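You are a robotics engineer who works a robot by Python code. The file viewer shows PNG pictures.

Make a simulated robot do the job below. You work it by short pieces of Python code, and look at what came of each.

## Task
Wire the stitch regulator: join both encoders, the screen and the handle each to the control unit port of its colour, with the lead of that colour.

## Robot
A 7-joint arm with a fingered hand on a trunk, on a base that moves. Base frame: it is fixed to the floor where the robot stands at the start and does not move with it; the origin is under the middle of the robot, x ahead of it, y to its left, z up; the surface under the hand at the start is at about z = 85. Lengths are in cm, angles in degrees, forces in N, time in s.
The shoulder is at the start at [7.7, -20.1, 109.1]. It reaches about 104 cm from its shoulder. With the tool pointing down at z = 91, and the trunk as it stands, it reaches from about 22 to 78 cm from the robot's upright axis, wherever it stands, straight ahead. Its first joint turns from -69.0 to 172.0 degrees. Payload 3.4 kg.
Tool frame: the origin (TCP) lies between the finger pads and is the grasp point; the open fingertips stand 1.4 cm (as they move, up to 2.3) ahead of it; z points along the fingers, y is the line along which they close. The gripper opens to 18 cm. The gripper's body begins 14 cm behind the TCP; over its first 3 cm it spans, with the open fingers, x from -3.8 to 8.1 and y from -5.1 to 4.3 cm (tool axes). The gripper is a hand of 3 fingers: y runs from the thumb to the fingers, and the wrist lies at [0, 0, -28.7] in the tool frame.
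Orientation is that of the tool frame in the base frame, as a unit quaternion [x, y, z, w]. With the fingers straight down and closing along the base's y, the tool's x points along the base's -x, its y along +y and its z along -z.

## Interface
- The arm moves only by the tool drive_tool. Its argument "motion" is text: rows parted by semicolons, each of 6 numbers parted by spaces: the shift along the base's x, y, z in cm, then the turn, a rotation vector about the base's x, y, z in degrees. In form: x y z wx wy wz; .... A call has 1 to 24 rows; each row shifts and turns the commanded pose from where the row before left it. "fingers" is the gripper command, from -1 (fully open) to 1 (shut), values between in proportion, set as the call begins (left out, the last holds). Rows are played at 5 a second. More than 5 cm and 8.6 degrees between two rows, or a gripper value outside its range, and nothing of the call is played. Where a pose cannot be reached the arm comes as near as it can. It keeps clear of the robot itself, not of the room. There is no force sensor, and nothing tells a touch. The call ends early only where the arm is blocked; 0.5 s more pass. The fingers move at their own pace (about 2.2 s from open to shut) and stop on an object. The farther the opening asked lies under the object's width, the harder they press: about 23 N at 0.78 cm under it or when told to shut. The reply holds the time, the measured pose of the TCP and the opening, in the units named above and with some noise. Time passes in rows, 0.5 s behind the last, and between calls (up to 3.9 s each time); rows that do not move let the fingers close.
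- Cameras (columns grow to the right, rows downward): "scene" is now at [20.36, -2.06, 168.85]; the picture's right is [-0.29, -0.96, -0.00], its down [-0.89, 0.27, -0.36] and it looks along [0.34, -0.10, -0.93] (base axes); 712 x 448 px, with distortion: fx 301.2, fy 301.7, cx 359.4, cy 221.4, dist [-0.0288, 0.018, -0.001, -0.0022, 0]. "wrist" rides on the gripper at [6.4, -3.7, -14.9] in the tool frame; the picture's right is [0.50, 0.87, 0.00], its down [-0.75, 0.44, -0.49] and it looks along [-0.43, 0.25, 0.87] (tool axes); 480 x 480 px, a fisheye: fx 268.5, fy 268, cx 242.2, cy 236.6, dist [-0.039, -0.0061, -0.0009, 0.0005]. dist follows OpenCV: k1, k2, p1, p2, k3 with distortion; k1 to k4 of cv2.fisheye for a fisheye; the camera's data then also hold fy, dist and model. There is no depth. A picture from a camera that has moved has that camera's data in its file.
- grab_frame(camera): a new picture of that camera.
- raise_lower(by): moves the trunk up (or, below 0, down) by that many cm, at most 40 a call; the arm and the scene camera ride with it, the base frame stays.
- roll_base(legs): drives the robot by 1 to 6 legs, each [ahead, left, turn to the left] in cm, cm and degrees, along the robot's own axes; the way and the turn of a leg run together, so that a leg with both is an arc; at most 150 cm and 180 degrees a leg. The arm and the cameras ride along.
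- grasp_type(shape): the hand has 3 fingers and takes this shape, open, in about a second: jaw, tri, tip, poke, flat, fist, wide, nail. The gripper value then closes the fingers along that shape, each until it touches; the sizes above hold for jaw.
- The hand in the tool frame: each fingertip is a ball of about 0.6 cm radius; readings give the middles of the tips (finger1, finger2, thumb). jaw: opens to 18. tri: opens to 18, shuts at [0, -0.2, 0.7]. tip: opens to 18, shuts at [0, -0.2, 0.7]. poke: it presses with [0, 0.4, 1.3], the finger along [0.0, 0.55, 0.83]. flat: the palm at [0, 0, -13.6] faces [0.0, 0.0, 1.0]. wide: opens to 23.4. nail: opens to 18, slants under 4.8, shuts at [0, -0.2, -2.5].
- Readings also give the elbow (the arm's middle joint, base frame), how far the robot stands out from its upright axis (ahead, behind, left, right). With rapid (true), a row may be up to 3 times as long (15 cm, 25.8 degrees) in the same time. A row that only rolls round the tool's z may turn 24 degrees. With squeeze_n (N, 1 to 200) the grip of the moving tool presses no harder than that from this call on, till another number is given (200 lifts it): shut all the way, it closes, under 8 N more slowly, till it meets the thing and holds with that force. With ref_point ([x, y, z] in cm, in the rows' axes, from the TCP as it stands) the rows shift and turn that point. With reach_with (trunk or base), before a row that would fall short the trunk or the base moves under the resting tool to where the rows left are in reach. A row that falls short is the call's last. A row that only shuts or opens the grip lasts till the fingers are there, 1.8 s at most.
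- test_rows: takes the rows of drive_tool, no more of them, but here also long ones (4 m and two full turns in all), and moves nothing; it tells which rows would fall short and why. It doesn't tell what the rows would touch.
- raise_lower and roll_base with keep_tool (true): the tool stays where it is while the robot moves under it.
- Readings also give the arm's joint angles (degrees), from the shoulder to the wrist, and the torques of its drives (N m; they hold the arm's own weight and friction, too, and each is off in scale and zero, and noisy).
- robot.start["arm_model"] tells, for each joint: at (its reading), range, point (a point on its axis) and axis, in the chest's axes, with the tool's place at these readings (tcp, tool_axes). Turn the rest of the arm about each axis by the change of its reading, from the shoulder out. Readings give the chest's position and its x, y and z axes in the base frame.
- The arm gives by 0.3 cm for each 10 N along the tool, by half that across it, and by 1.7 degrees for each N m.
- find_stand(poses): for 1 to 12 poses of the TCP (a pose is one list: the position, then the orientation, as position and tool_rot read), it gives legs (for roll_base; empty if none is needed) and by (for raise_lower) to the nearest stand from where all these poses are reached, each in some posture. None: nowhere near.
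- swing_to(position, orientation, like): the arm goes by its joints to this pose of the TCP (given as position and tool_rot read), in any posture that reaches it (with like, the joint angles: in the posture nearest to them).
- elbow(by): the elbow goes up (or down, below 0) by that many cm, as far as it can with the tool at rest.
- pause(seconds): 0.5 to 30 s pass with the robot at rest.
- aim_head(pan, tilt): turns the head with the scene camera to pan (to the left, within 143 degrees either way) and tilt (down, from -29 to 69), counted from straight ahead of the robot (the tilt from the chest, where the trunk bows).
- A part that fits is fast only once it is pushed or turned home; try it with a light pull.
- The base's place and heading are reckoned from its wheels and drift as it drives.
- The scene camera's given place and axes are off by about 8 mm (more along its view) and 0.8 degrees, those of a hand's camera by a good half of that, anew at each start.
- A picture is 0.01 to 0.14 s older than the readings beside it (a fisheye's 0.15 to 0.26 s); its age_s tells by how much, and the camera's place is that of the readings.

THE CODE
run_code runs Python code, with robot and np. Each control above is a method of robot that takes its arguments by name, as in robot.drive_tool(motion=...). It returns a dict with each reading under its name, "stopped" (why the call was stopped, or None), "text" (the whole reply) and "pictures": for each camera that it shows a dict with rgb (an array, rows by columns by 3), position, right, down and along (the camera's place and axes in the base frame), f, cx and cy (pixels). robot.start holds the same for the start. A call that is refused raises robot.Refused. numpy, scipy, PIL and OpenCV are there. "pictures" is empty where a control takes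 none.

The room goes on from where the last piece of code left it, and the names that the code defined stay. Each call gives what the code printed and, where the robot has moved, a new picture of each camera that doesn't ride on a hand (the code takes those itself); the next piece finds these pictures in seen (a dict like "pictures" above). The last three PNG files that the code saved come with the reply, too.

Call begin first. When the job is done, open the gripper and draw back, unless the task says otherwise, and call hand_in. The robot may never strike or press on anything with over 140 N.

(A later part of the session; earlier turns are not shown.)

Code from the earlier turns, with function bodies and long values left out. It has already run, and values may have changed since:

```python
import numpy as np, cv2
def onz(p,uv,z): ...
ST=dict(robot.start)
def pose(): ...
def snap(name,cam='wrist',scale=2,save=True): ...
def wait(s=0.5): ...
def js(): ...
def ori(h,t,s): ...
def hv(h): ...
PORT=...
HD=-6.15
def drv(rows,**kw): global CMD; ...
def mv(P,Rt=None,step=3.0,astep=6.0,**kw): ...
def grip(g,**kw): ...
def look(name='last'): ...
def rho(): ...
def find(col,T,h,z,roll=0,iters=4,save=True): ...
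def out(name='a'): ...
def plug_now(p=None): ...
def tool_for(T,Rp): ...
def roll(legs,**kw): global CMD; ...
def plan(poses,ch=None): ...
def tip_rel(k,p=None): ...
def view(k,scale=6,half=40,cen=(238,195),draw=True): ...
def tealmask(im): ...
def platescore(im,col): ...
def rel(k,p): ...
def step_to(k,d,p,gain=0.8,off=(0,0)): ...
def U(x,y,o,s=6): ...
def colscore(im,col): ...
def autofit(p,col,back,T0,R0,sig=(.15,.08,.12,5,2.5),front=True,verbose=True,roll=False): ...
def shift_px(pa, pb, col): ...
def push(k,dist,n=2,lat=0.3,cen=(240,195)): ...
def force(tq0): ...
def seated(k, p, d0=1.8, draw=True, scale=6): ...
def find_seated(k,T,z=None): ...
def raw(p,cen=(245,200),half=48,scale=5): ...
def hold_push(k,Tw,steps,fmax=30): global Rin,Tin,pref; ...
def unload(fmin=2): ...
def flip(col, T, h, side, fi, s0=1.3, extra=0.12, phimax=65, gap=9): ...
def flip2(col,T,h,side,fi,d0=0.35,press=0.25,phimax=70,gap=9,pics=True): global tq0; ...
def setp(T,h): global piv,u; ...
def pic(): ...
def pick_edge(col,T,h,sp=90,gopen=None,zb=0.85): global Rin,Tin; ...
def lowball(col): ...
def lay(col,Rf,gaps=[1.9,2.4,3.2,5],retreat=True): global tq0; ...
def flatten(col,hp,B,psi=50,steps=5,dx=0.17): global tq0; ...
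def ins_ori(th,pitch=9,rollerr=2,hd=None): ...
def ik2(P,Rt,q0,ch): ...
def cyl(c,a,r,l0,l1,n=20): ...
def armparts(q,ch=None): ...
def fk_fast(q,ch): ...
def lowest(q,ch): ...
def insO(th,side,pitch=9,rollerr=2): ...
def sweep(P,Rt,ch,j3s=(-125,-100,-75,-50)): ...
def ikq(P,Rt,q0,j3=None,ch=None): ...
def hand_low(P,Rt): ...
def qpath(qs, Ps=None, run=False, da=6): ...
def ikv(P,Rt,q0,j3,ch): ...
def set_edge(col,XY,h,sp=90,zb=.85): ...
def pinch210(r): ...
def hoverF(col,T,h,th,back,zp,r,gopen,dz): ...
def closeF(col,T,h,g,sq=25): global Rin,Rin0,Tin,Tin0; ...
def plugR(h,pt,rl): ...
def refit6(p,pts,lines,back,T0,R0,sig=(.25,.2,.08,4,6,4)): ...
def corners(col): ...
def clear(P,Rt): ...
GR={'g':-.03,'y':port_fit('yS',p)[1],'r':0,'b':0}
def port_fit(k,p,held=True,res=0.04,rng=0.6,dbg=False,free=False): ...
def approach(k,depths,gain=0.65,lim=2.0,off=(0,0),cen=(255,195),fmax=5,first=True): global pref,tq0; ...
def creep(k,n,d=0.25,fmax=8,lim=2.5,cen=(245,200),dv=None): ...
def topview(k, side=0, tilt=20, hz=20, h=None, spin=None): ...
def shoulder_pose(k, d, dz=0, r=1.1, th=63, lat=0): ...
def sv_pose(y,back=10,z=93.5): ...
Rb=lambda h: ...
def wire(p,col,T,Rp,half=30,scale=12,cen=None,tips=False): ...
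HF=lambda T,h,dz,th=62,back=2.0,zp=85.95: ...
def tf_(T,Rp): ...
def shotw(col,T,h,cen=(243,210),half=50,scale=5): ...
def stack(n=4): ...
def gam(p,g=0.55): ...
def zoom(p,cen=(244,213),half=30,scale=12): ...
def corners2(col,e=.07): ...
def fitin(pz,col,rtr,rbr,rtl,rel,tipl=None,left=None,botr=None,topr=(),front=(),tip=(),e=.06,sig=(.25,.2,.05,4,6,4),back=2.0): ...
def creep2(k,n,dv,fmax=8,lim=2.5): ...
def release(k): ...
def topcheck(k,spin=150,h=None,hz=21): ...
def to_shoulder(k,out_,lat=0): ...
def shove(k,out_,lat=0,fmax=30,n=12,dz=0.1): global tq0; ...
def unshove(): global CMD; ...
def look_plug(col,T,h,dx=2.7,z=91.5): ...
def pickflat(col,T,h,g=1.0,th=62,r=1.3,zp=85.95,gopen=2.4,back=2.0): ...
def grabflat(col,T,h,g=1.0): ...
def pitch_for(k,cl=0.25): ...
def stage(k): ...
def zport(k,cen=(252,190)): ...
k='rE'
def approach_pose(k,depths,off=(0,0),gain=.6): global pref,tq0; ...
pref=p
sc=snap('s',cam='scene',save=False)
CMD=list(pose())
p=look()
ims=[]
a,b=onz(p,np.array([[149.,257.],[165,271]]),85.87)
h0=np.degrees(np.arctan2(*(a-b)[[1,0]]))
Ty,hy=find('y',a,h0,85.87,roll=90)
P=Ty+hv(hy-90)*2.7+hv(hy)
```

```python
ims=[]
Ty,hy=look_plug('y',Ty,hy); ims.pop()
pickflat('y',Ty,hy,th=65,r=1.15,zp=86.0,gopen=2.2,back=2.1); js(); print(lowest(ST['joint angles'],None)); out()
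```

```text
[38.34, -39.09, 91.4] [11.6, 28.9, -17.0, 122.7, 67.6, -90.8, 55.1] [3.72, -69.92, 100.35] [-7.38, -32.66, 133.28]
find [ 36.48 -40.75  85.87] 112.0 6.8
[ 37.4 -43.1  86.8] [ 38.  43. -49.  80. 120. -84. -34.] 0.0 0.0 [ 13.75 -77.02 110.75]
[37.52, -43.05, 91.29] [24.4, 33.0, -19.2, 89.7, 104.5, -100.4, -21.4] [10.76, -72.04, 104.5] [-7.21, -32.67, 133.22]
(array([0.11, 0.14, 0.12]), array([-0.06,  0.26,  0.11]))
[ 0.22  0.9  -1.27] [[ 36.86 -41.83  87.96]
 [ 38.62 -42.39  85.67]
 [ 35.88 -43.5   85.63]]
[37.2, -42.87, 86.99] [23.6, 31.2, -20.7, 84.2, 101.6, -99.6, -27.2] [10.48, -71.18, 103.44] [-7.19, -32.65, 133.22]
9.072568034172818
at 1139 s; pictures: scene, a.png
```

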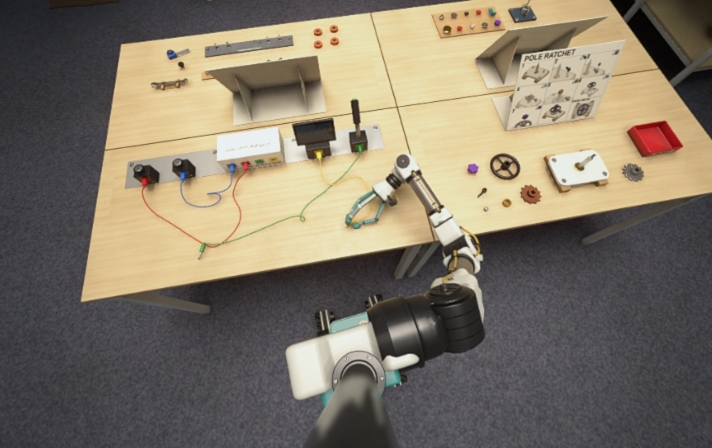

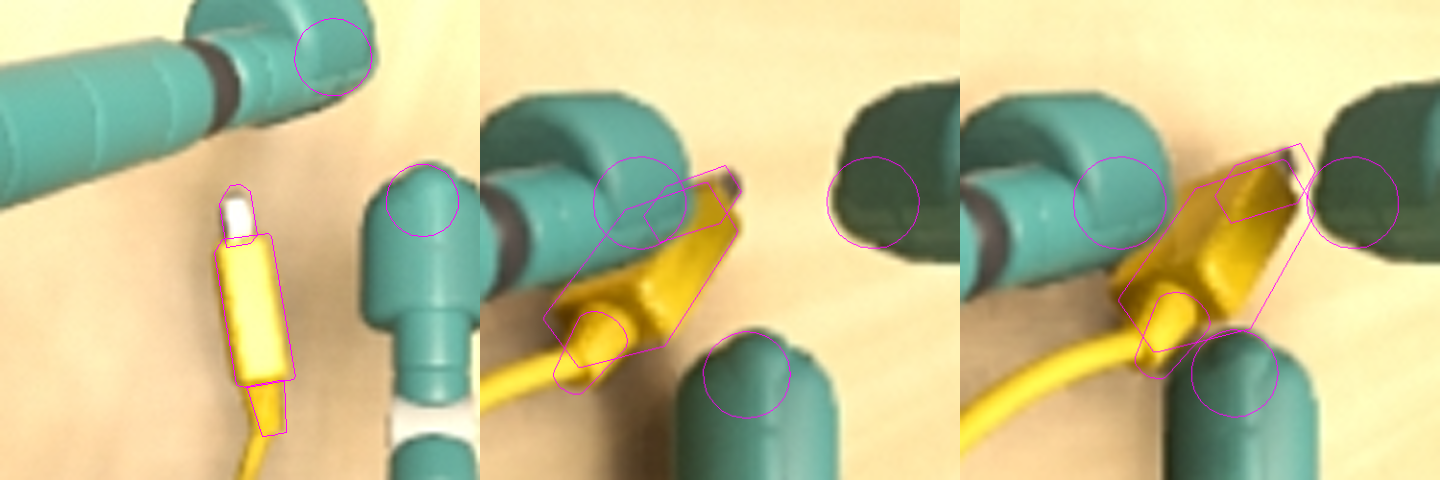

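```python
ims=[]
drv([np.r_[hv(hy+90)*.15,0,0,0]]); Ty=Ty+hv(hy+90)*.15; shotw('y',Ty,hy)
p=grabflat('y',Ty,hy,g=0.8)
way=[((37.5,-40.5,92),(108,0,0)),((43,-38,93.5),(85,-4,3)),((49,-34,94),(62,-6,8))]
poses=[tool_for(T,plugR(*a)) for T,a in way]; plan(poses)
for i,(P,Rt) in enumerate(poses):
    mv(P,Rt,step=2,astep=6); js()
wait(.5); p=look(); ims.append(p['rgb'].copy()); raw(p); out()
```

```text
pinch point in plug frame [-2.07 -0.17  0.  ]
ct [ 37.22 -43.1   86.86] gap 1.14 (array([0.64, 0.99, 0.98]), array([0.6 , 0.66, 0.56])) [15.7, 8.87, 5.6, 7.05, 0.19, -0.1, -0.17]
ct [ 37.42 -43.32  89.64] gap 1.11 (array([0.68, 1.07, 0.98]), array([0.47, 0.64, 0.56])) [15.8, 8.89, 6.01, 6.86, 0.47, -0.04, -0.13]
[ 38.3 -42.8  93. ] [ 36.  47. -43.  91. 121. -82. -24.] 0.0 0.0 [ 12.13 -79.39 111.9 ]
[ 42.8 -40.5  94.3] [ 18.  43. -23. 102. 109. -68.  -6.] 0.0 0.0 [  5.83 -77.72 106.25]
[ 47.9 -36.3  94.7] [ 10.  38. -23. 113.  86. -46.  21.] 0.0 0.0 [  2.52 -74.94 102.8 ]
[38.24, -42.88, 92.66] [23.0, 34.0, -17.4, 93.0, 104.8, -97.6, -17.6] [9.82, -72.98, 104.24] [-7.18, -32.66, 133.22]
[42.8, -40.55, 94.34] [13.0, 33.3, -10.9, 103.6, 99.5, -78.0, -2.6] [4.6, -72.61, 102.33] [-7.24, -32.65, 133.22]
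[47.95, -36.06, 94.79] [6.1, 26.6, -12.8, 113.5, 78.8, -57.7, 19.4] [0.62, -68.87, 99.0] [-7.31, -32.59, 133.1]
at 1149 s; pictures: scene, a.png
```

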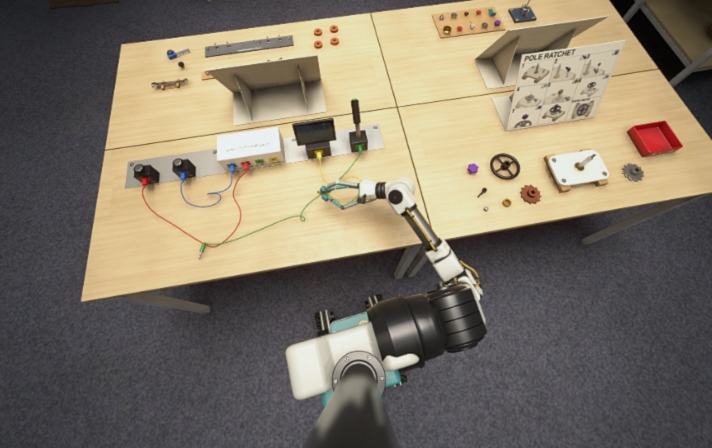

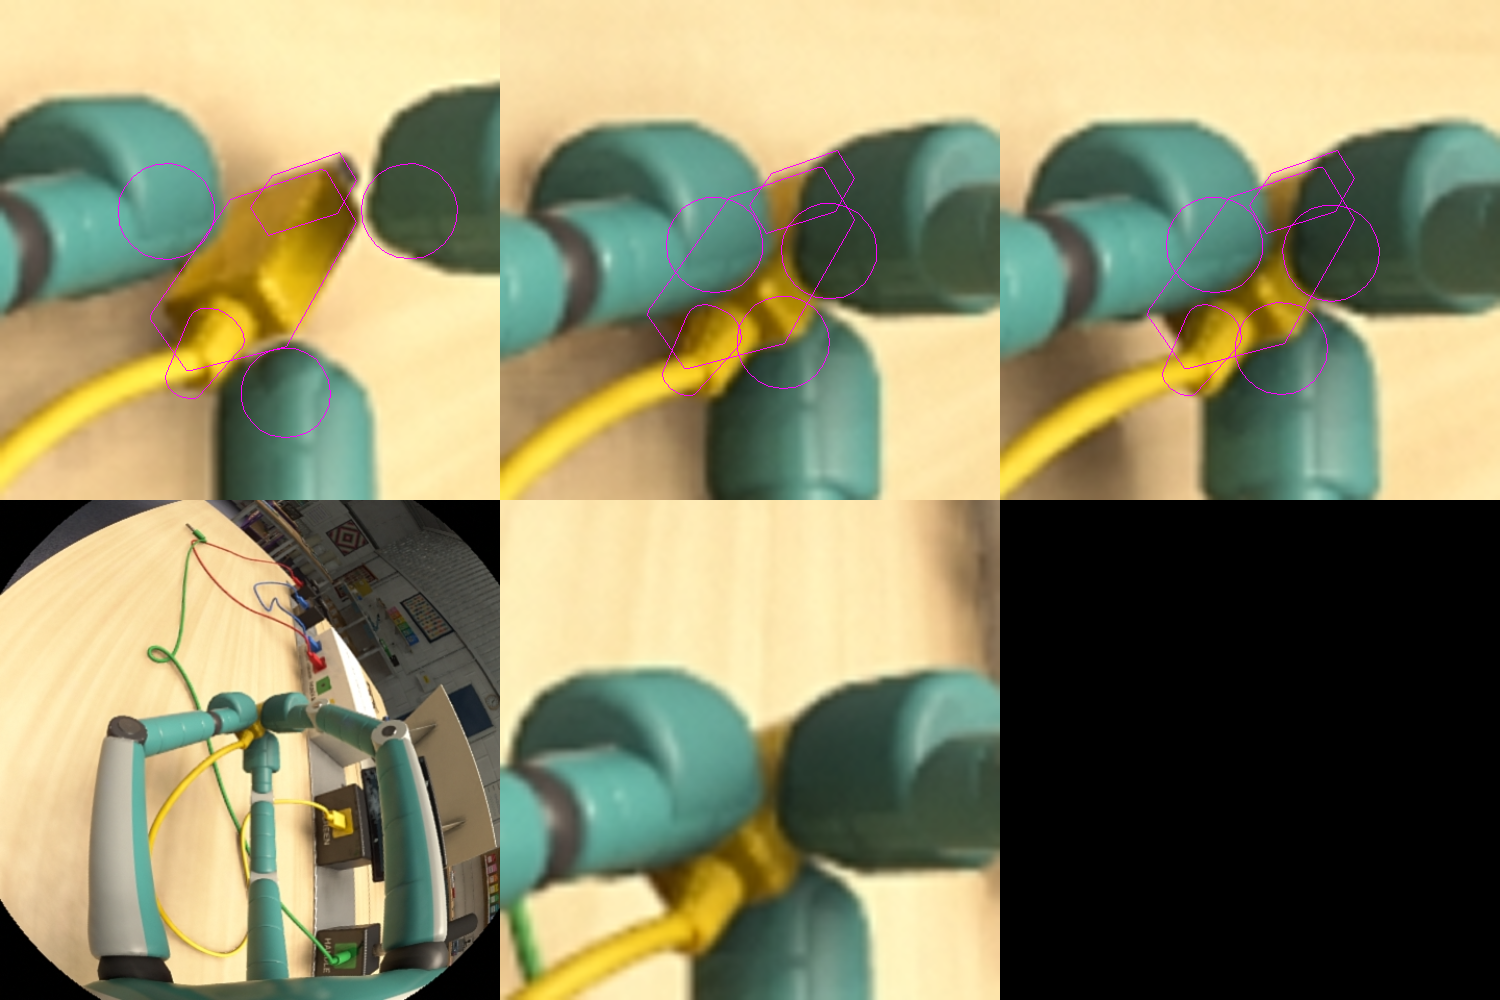

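```python
ims=[]
roll([[2,11,0]]); roll([[0,17,0]],keep_tool=True); wait(1); CMD=list(pose())
way=[((54,-22,94),(42,-6,28)),((58,-21,94),(20,2,55)),((61,-20,93.5),(3,7,75)),((63.5,-19.3,92.4),(HD,10,88))]
poses=[tool_for(T,plugR(*a)) for T,a in way]; plan(poses)
for i,(P,Rt) in enumerate(poses):
    mv(P,Rt,step=2,astep=6); js()
wait(.5); pz=stack(); ims.append(pz['rgb'].copy()); out(); ims=[zoom(gam(pz,.85))]; out('b'); print(rho(),ST['finger_gap'])
```

```text
[-5.7, -21.09, 0.2]
[50.01, -23.35, 94.82] [6.2, 26.4, -13.2, 113.7, 78.2, -57.6, 19.8] [2.97, -57.46, 98.92] [-5.07, -19.53, 133.23]
[-5.77, -5.56, -0.3]
[50.11, -26.88, 94.53] [4.4, 37.6, 2.8, 101.5, 101.1, -68.4, 3.4] [1.82, -49.53, 103.1] [-5.1, -5.92, 133.06]
[ 52.4 -24.   94.6] [ -0.  34.  -1. 109.  91. -52.  33.] 0.0 0.0 [ -0.67 -47.8  101.22]
[ 56.  -22.6  94.7] [ -1.  33.  -9. 114.  68. -36.  83.] 0.0 0.0 [ -1.17 -46.47 100.31]
[ 58.6 -21.1  94.1] [ -3.  13.  -6. 113.  43. -35. 110.] 0.0 0.0 [ -2.52 -34.4   95.36]
[ 61.  -20.   92.9] [ -2.   2.  -6. 108.  30. -29. 125.] 0.0 0.0 [ -2.09 -27.03  94.49]
[52.32, -23.91, 94.67] [-0.8, 33.3, 0.4, 110.1, 89.8, -53.2, 33.5] [-1.04, -47.07, 101.08] [-5.07, -6.15, 133.13]
[55.74, -22.42, 94.8] [-1.9, 24.1, -1.9, 114.5, 66.8, -45.3, 77.9] [-1.59, -41.33, 97.71] [-5.08, -6.09, 133.16]
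[58.35, -20.88, 94.26] [-3.1, 5.3, 0.7, 114.5, 45.9, -42.4, 101.1] [-2.35, -29.45, 94.97] [-5.02, -5.93, 133.24]
[60.87, -19.94, 92.94] [-1.6, -7.9, 3.9, 110.2, 37.3, -37.7, 108.7] [-1.74, -20.35, 95.07] [-5.01, -5.92, 133.24]
(array([0.58, 0.99, 0.98]), array([0.61, 0.72, 0.56])) 0.98
at 1165 s; pictures: scene, a.png, b.png
```

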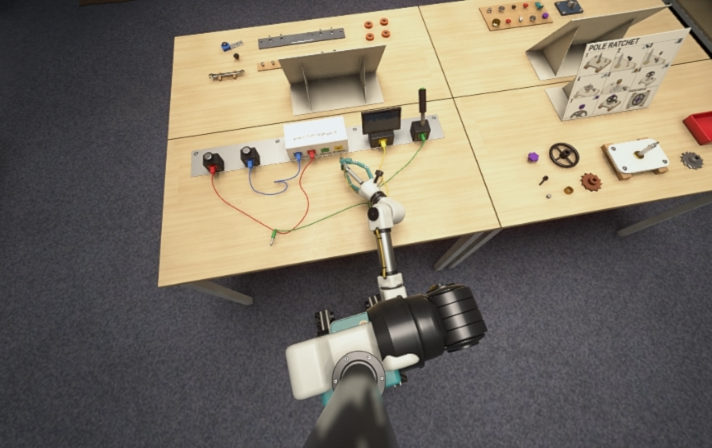

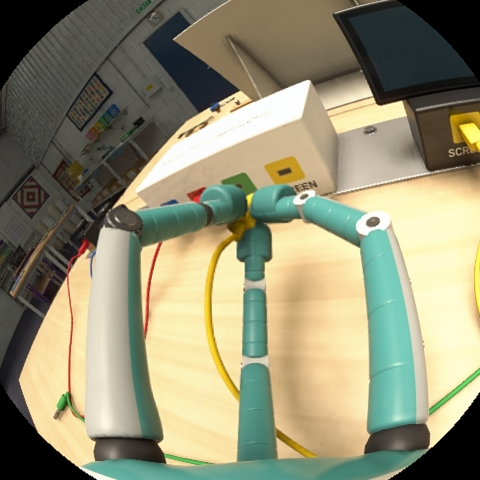

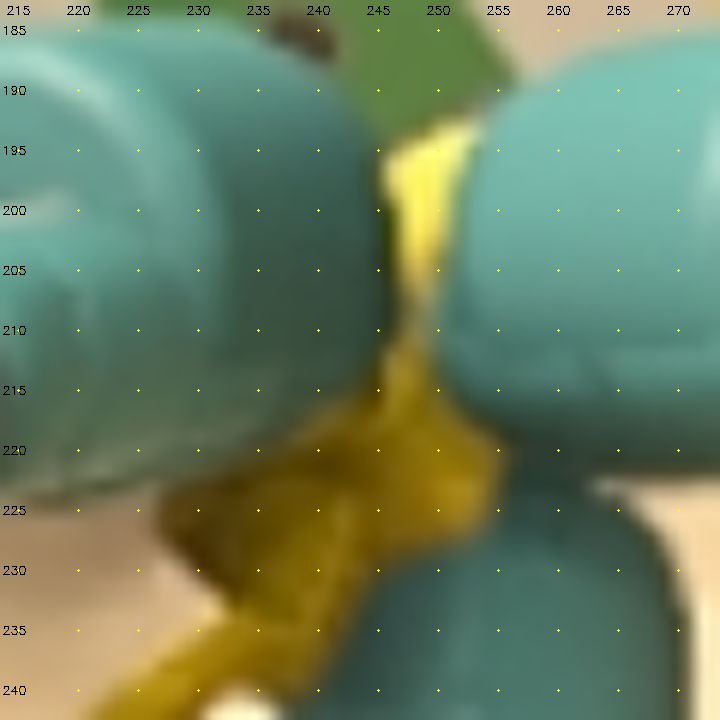

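```python
ims=[]
Tin,Rin=fitin(pz,'y',(246.5,217),(253,226.3),(225.5,224),(235,238),None,(231,231.7),(255.7,221),[],[(246,195.3),(252.5,192.5)],[],e=.05,back=2.1)
print('plug A had tip',np.array([0.02,0.03,2.56])+1.05*np.array([.31,.13,.94]))
out('b'); ims=[]
k='yC'; PORT[k]=np.array([71.35,-20.12,89.4])
pt=pitch_for(k); print('pitch',pt); RI=plugR(HD,pt,90)
stage(k); out()
```

```text
refit dx,dy,dz,pitchdown,yaw,roll [-0.08 -0.23 -0.02 -5.43  5.58 -0.3 ] res [-0.77  0.03  0.76  1.47 -0.26  0.48 -0.03 -1.62  0.32  0.23  0.28 -0.1 ]
tip in tool [0.55 0.   3.53] axis [0.33 0.08 0.94]
plug A had tip [0.35 0.17 3.55]
pitch 4.0
[63.69, -19.97, 90.8] [0.9, -11.5, 3.8, 102.5, 32.9, -28.9, 109.2] [0.17, -18.2, 95.23] [-4.99, -5.88, 133.2]
wrist low 4.738730339746965
tip depth,left,up [-4.01  0.08  0.94] cmd-meas [ 0.07 -0.12 -0.08] gap 0.98 tq [10.35, -3.25, -2.5, 9.17, -0.29, 0.52, -0.14]
yC onplane [ 71.4  -19.68  89.4 ] onz [ 71.41 -19.68  89.4 ] size [3.36 2.76] 0.96
(array([ 71.4 , -19.65,  89.37]), np.float64(-0.08422671368783106), np.float64(0.8381412755340715))
tip depth,left,up [-2.91 -0.04  0.13] cmd-meas [-0.03 -0.01 -0.14] gap 0.98 tq [10.87, -2.55, -2.02, 9.41, -0.24, 0.55, -0.15]
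yC onplane [ 71.39 -19.79  89.43] onz [ 71.44 -19.77  89.4 ] size [3.33 2.73] 0.99
(array([ 71.39, -19.78,  89.43]), np.float64(-0.08931453966918444), np.float64(0.8250428816466552))
(array([0., 0.]), 0.9965597987174988)
at 1170 s; pictures: scene, b.png, dbg.png, a.png
```

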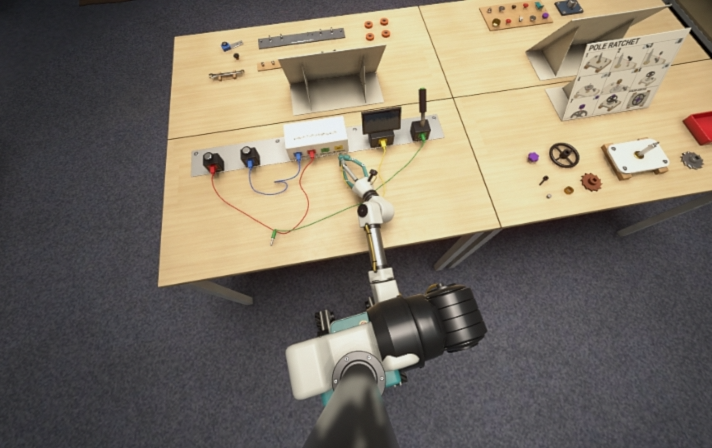

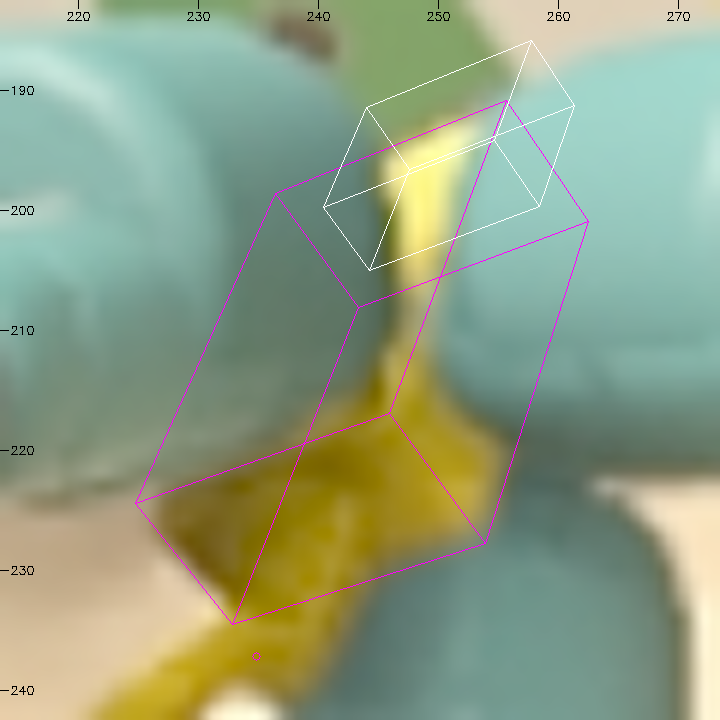

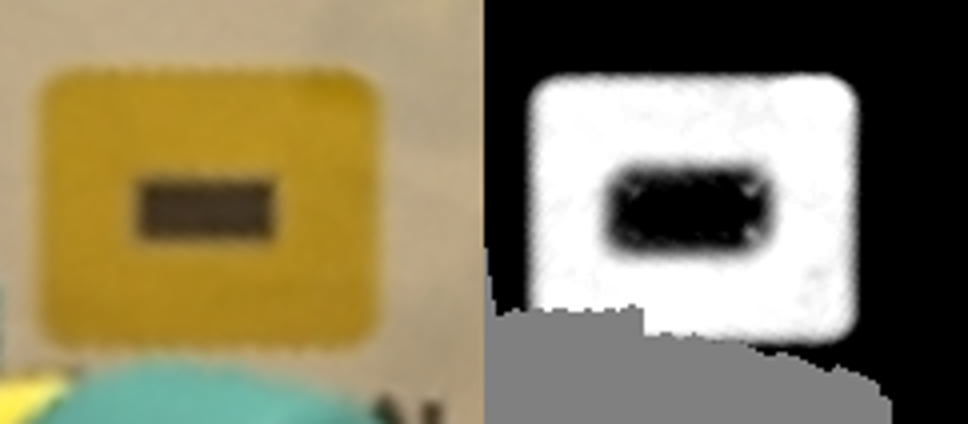

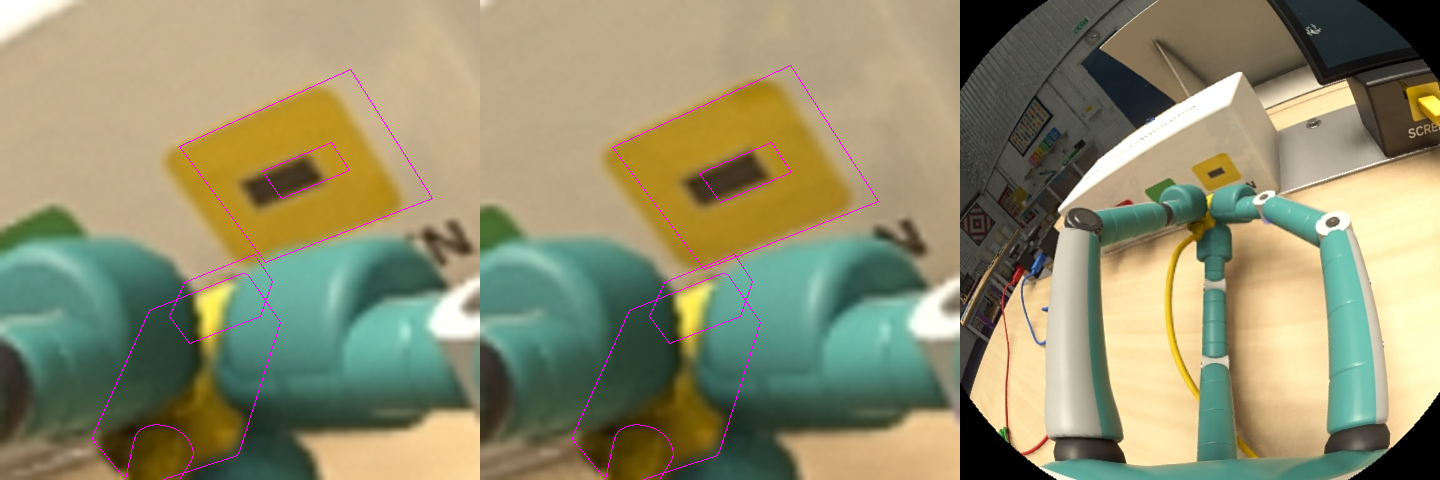

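```python
ims=[]
PORT[k]=np.array([71.40,-19.74,89.41]); GR['y']=-0.08
pz=stack(6); ims.append(zoom(gam(pz,.8))); ims.append(wire(gam(pz,.8),'y',*plug_now(pz),half=30,scale=12,cen=(244,213))); print(ST['fingertips']); out()
```

```text
[[0.51, 0.28, 0.61], [-0.7, 0.7, 0.72], [-0.06, -0.98, 0.56]]
at 1170 s; pictures: a.png
```

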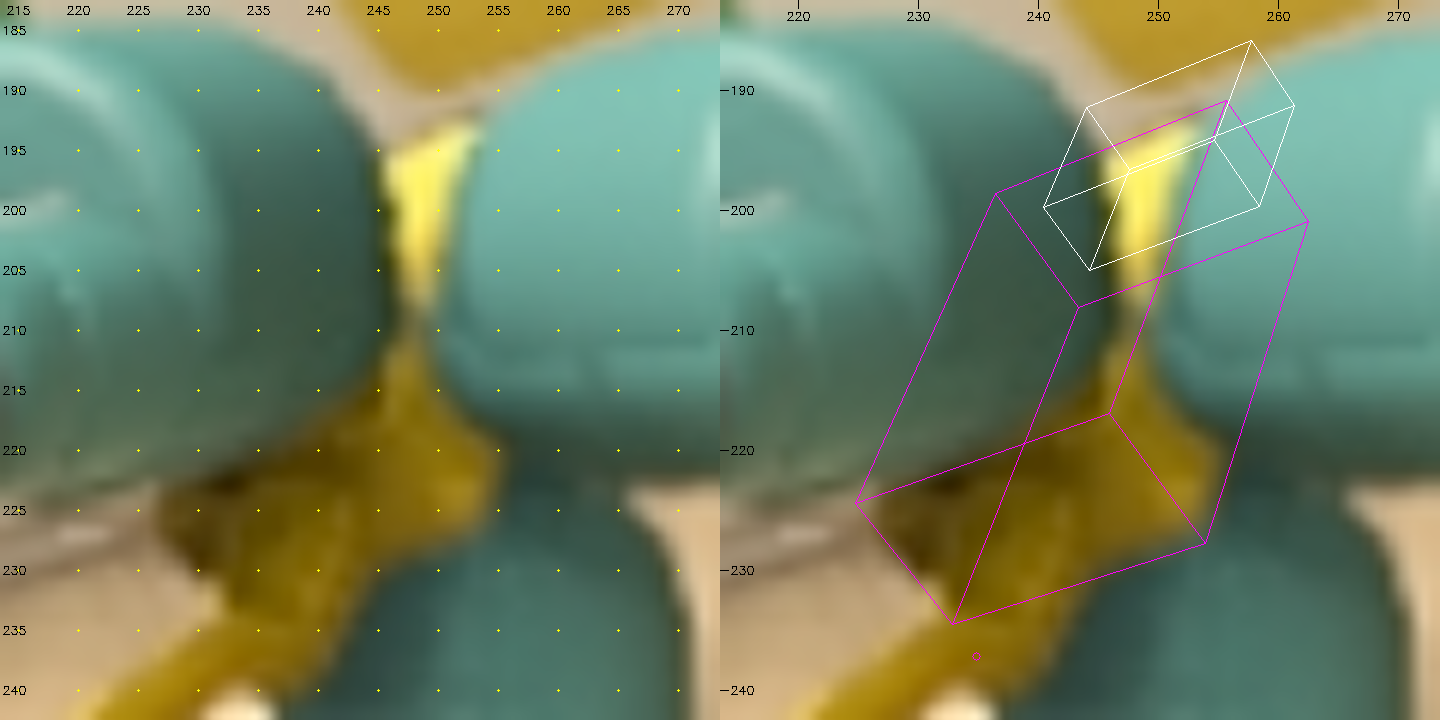

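```python
ims=[]
p=approach(k,[-2.0,-1.2,-.6,-.25],cen=(250,195),off=(-.08,.06)); out(); ims=[]; q=zport(k); out('b')
```

```text
tip depth,left,up [-2.93 -0.41  0.12] cmd-meas [-0.02 -0.02 -0.14] gap 0.98 tq [10.9, -2.65, -1.93, 9.57, -0.26, 0.59, -0.12]
  rel [-2.93 -0.38  0.12]
tip depth,left,up [-2.   -0.18  0.04] cmd-meas [-0.03 -0.07 -0.1 ] gap 0.98 tq [11.0, -2.53, -1.74, 9.49, -0.28, 0.51, -0.13]
  rel [-2.   -0.19  0.  ] shift [0. 0.] 1.0 F [0. 0. 0.]
tip depth,left,up [-1.17 -0.01 -0.09] cmd-meas [-0.07 -0.16  0.06] gap 0.98 tq [11.67, -2.99, -2.1, 9.27, -0.2, 0.54, -0.18]
  rel [-1.17 -0.1   0.1 ] shift [0. 0.] 0.99 F [ 2.2   0.85 -0.38]
tip depth,left,up [-0.68 -0.04  0.12] cmd-meas [ 0.02 -0.12 -0.16] gap 0.98 tq [11.62, -2.63, -2.18, 9.52, -0.22, 0.48, -0.19]
  rel [-0.68 -0.21  0.19] shift [0. 0.] 1.0 F [1.32 0.69 0.  ]
tip depth,left,up [-0.17  0.13 -0.04] cmd-meas [-0.07 -0.19 -0.09] gap 0.98 tq [12.55, -2.8, -1.96, 9.57, -0.34, 0.42, -0.13]
  rel [-0.17 -0.12 -0.06] shift [0. 0.] 0.99 F [ 3.56  0.8  -0.35]
tip [-0.16  0.13 -0.03] F [ 3.22  0.79 -0.44]
at 1177 s; pictures: scene, a.png, b.png
```

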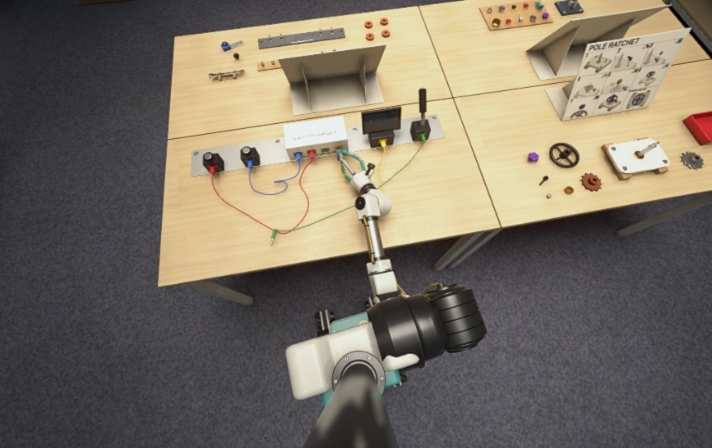

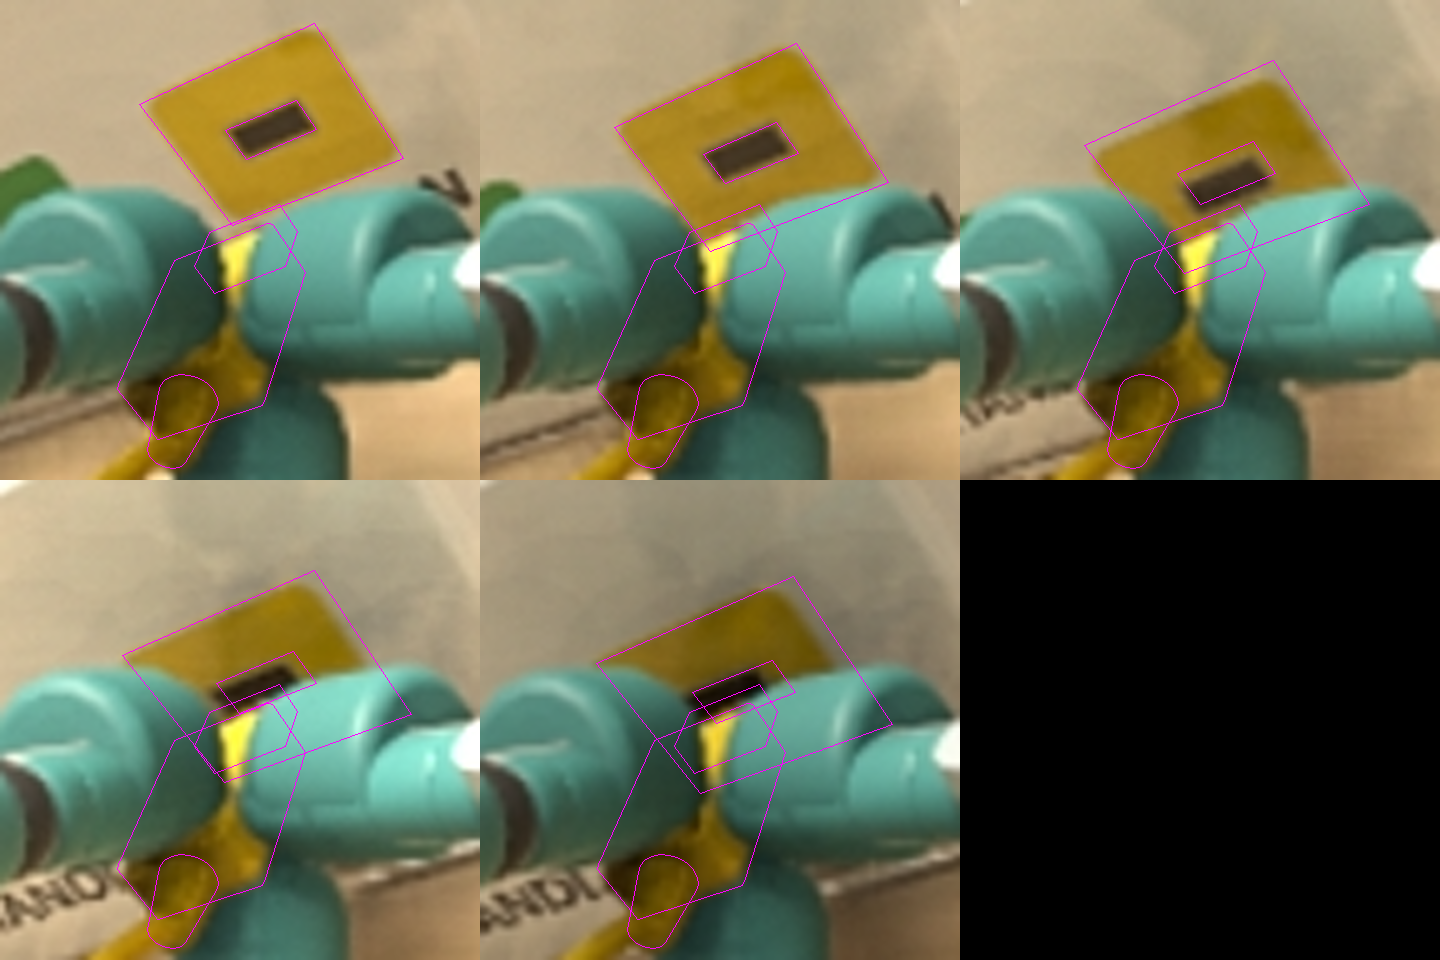

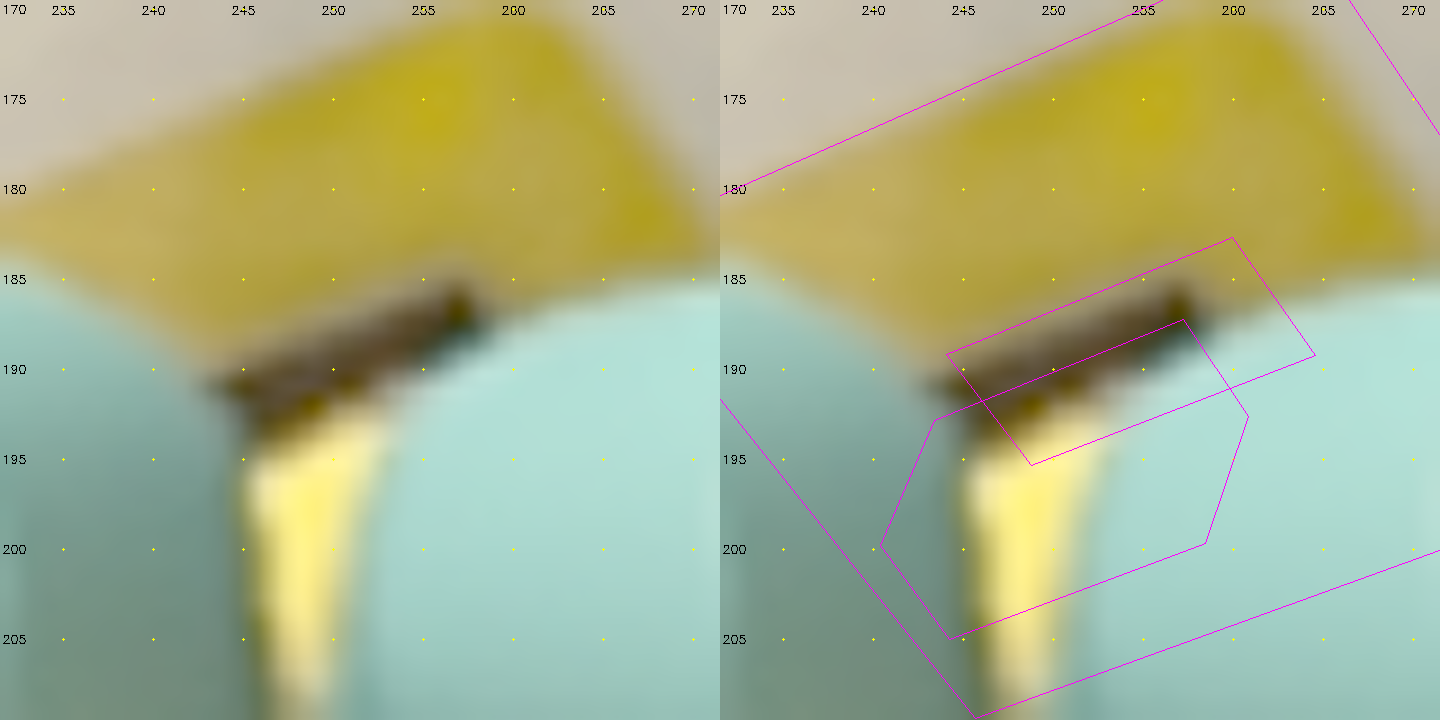

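```python
ims=[]
tq0=np.array(ST['joint torques'])
drv([np.r_[hv(HD)*.05+[0,0,.07],0,0,0]])
p=creep2(k,4,hv(HD)*.19,fmax=4.5,lim=2.0); out()
```

```text
tip [-0.09  0.04 -0.  ] F [ 0.61  0.11 -0.11] slip [0. 0.] 1.0 gap 0.98
tip [ 0.06 -0.06 -0.16] F [ 6.69  1.05 -1.74] slip [0.25 0.75] 0.97 gap 0.98
stop
at 1180 s; pictures: scene, a.png
```

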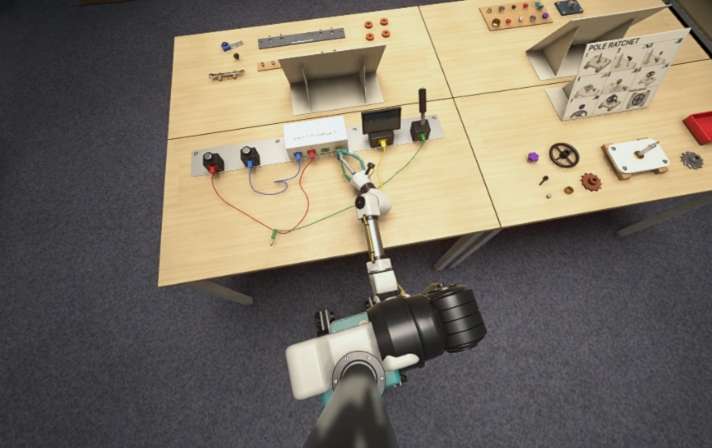

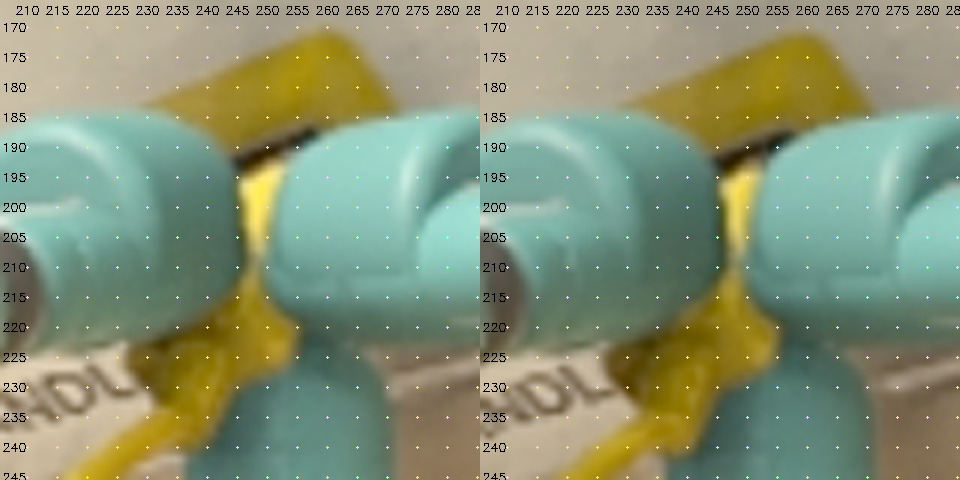

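```python
ims=[]
drv([np.r_[-hv(HD)*.3,0,0,0]]); drv([np.r_[0,0,.16,0,0,0]]); wait(.5); print(tip_rel(k),force(tq0)); p=look(); ims.append(zoom(gam(p,.65),cen=(246,206),half=40,scale=6))
p=creep2(k,4,hv(HD)*.17,fmax=4.5,lim=2.0); out()
```

```text
[ 0.01 -0.1   0.06] [ 0.13 -0.11  0.28]
tip [-0.   -0.04  0.06] F [-0.37 -0.32 -0.  ] slip [0.25 0.25] 0.99 gap 0.96
tip [ 0.1  -0.03  0.22] F [ 3.07  0.04 -0.54] slip [0.25 0.5 ] 0.98 gap 0.96
tip [ 0.2  -0.18  0.11] F [ 6.14  1.26 -0.8 ] slip [0.5 1. ] 0.95 gap 0.97
stop
at 1185 s; pictures: scene, a.png
```

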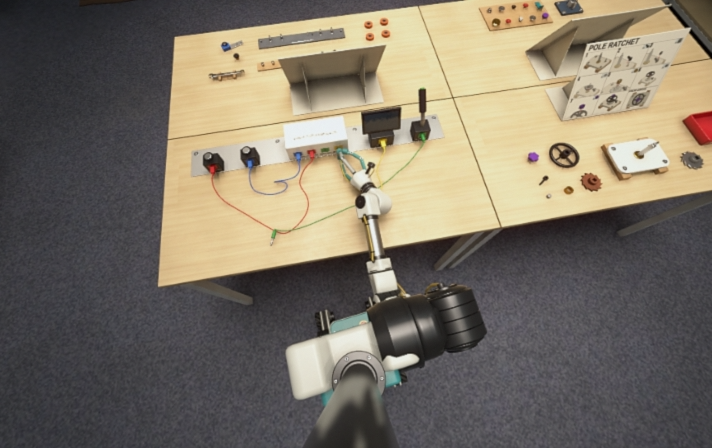

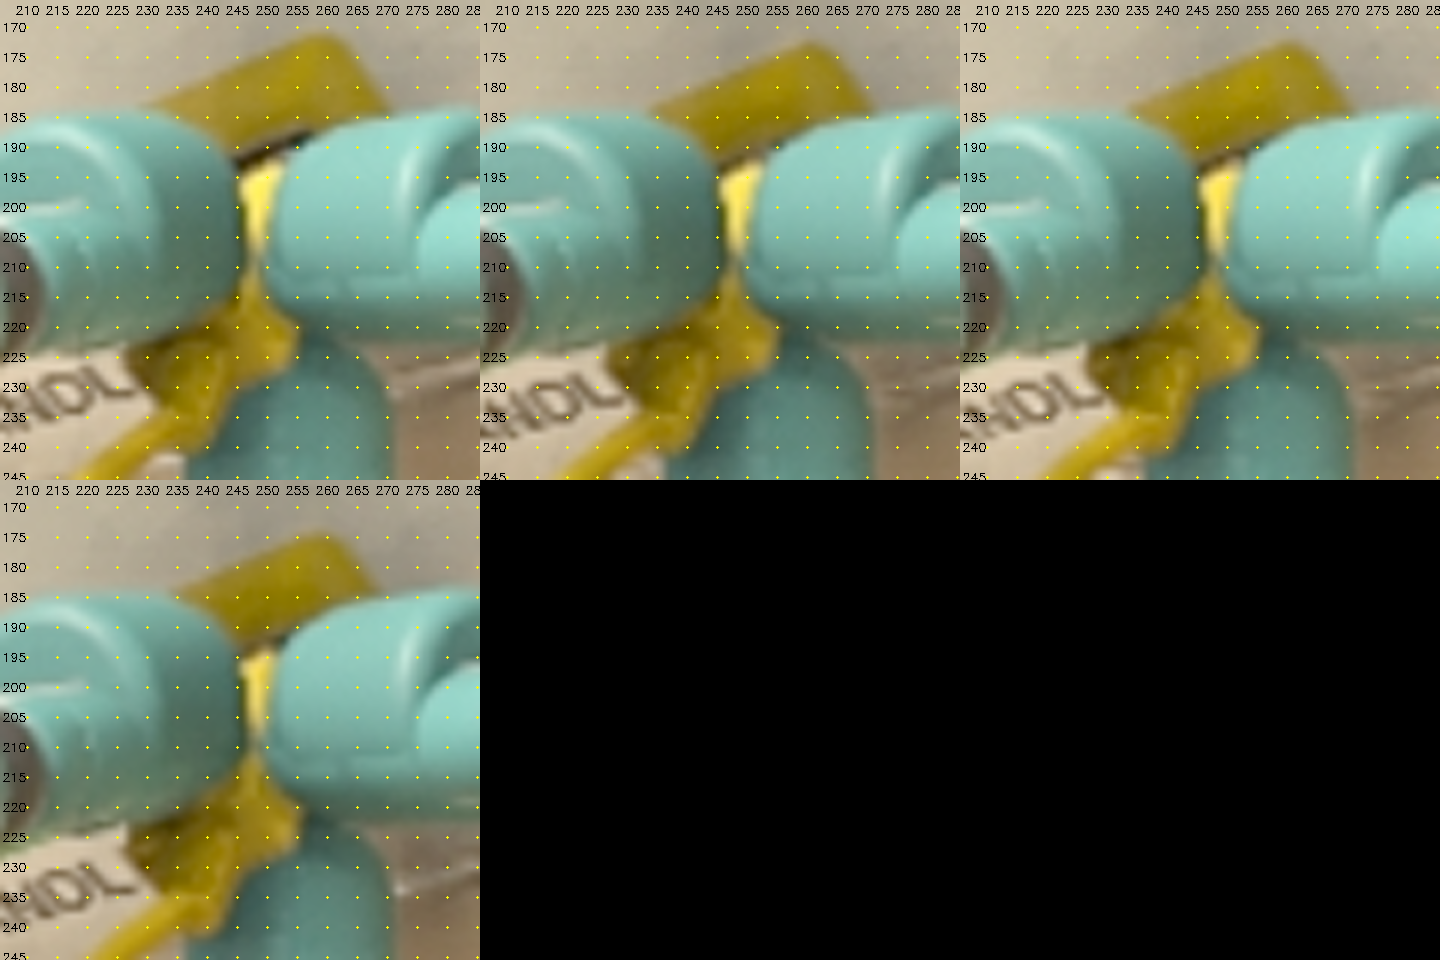

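```python
ims=[]
print(grip(0.5,squeeze_n=25)); wait(.5)
p=look(); ims.append(zoom(gam(p,.75),cen=(246,206),half=40,scale=6)); print(force(tq0),shift_px(pref,p,k[0])); pref=p
p=creep2(k,4,hv(HD)*.17,fmax=13,lim=3); print(ST['fingertips']); out()
```

```text
(0.91, [[0.41, 0.24, 0.5], [-0.64, 0.79, 0.59], [0.06, -0.84, 0.6]])
[ 4.5   1.14 -0.22] (array([1. , 2.5]), 0.9440479278564453)
tip [ 0.26 -0.19  0.12] F [ 9.15  2.67 -1.34] slip [0.5 0.5] 0.99 gap 0.95
tip [ 0.25 -0.4   0.21] F [11.77  4.19 -1.48] slip [0.25 1.  ] 0.98 gap 0.95
tip [ 0.49 -0.39  0.18] F [12.28  5.67 -2.2 ] slip [1.5  1.25] 0.92 gap 1.04
tip [ 0.74 -0.36  0.24] F [12.28  5.81 -2.57] slip [3.5  4.25] 0.8 gap 0.98
stop
[[0.51, 0.26, 0.46], [-0.27, 0.89, 0.56], [-0.02, -0.72, 0.49]]
at 1191 s; pictures: scene, a.png
```

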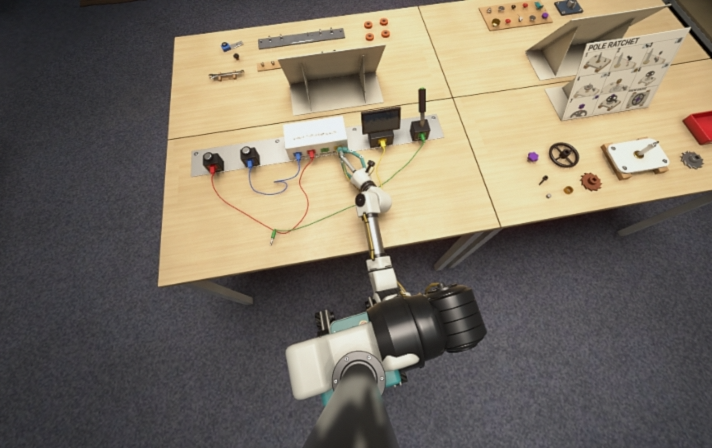

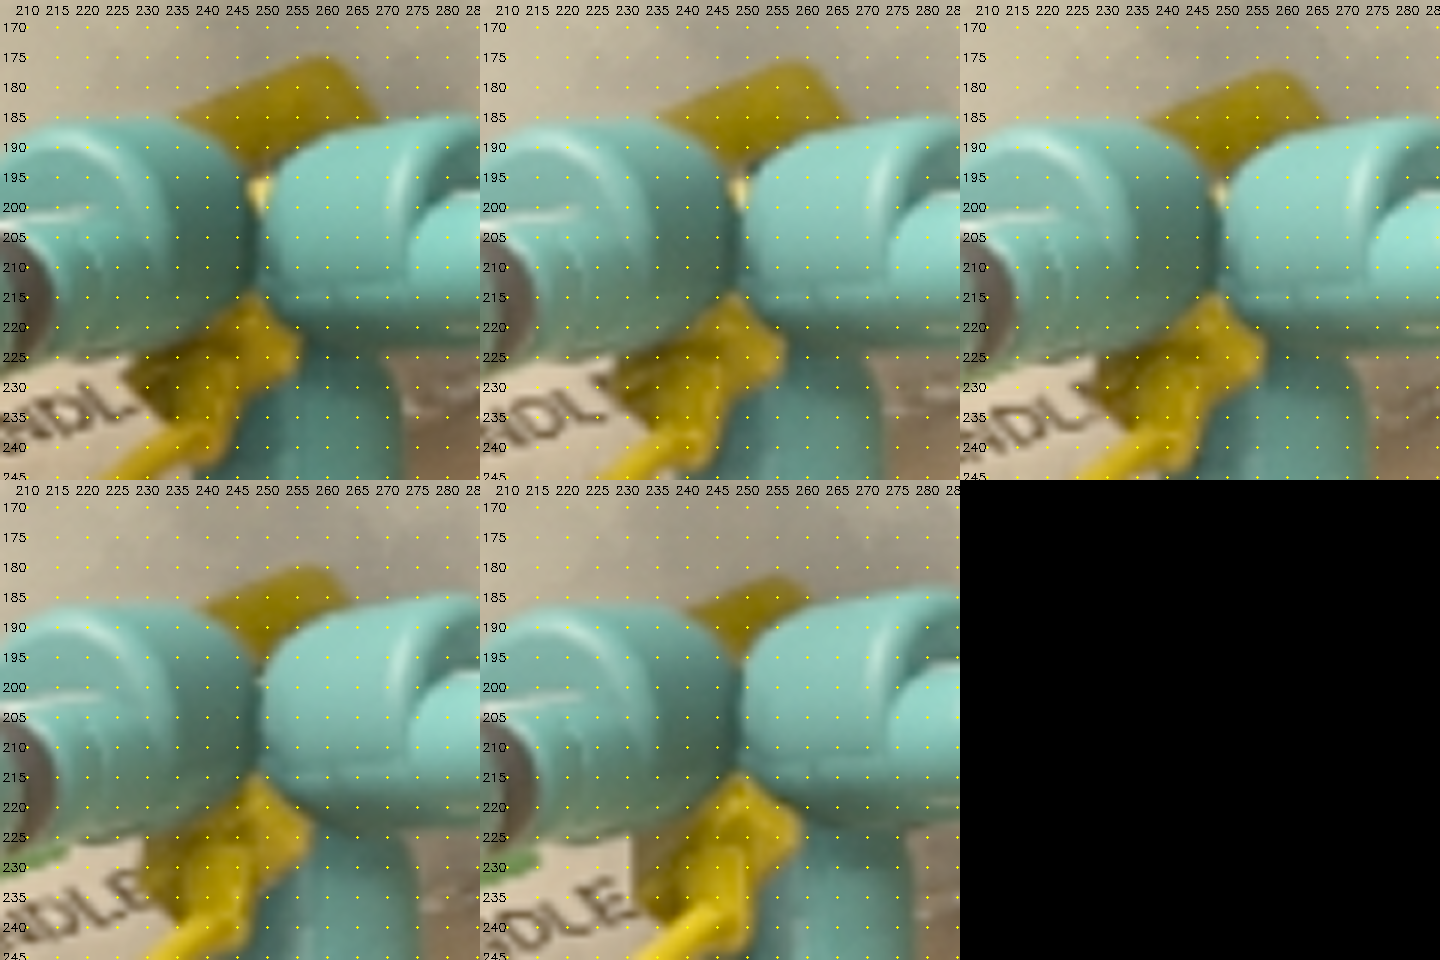

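```python
ims=[]
for i in range(4):
    drv([np.r_[-hv(HD)*.2,0,0,0]]*2); wait(.5); p=look(); ims.append(zoom(gam(p,.75),cen=(246,206),half=40,scale=6)); print(tip_rel(k,p),force(tq0),ST['finger_gap'],ST['fingertips'])
out()
```

```text
[ 0.39 -0.21  0.22] [ 8.14  2.71 -1.91] 0.96 [[0.49, 0.11, 0.49], [-0.2, 0.96, 0.51], [0.05, -0.76, 0.48]]
[ 0.25 -0.03  0.24] [ 2.99  0.15 -1.06] 0.81 [[0.49, 0.11, 0.49], [-0.28, 0.84, 0.55], [-0.07, -0.87, 0.67]]
[-0.1  -0.22  0.25] [ 1.31 -0.04 -0.19] 0.69 [[0.5, 0.15, 0.67], [-0.45, 0.77, 0.72], [-0.02, -0.99, 0.71]]
[-0.58 -0.03  0.15] [ 0.75  0.1  -0.64] 0.65 [[0.5, 0.15, 0.67], [-0.45, 0.77, 0.72], [-0.02, -0.99, 0.71]]
at 1197 s; pictures: scene, a.png
```

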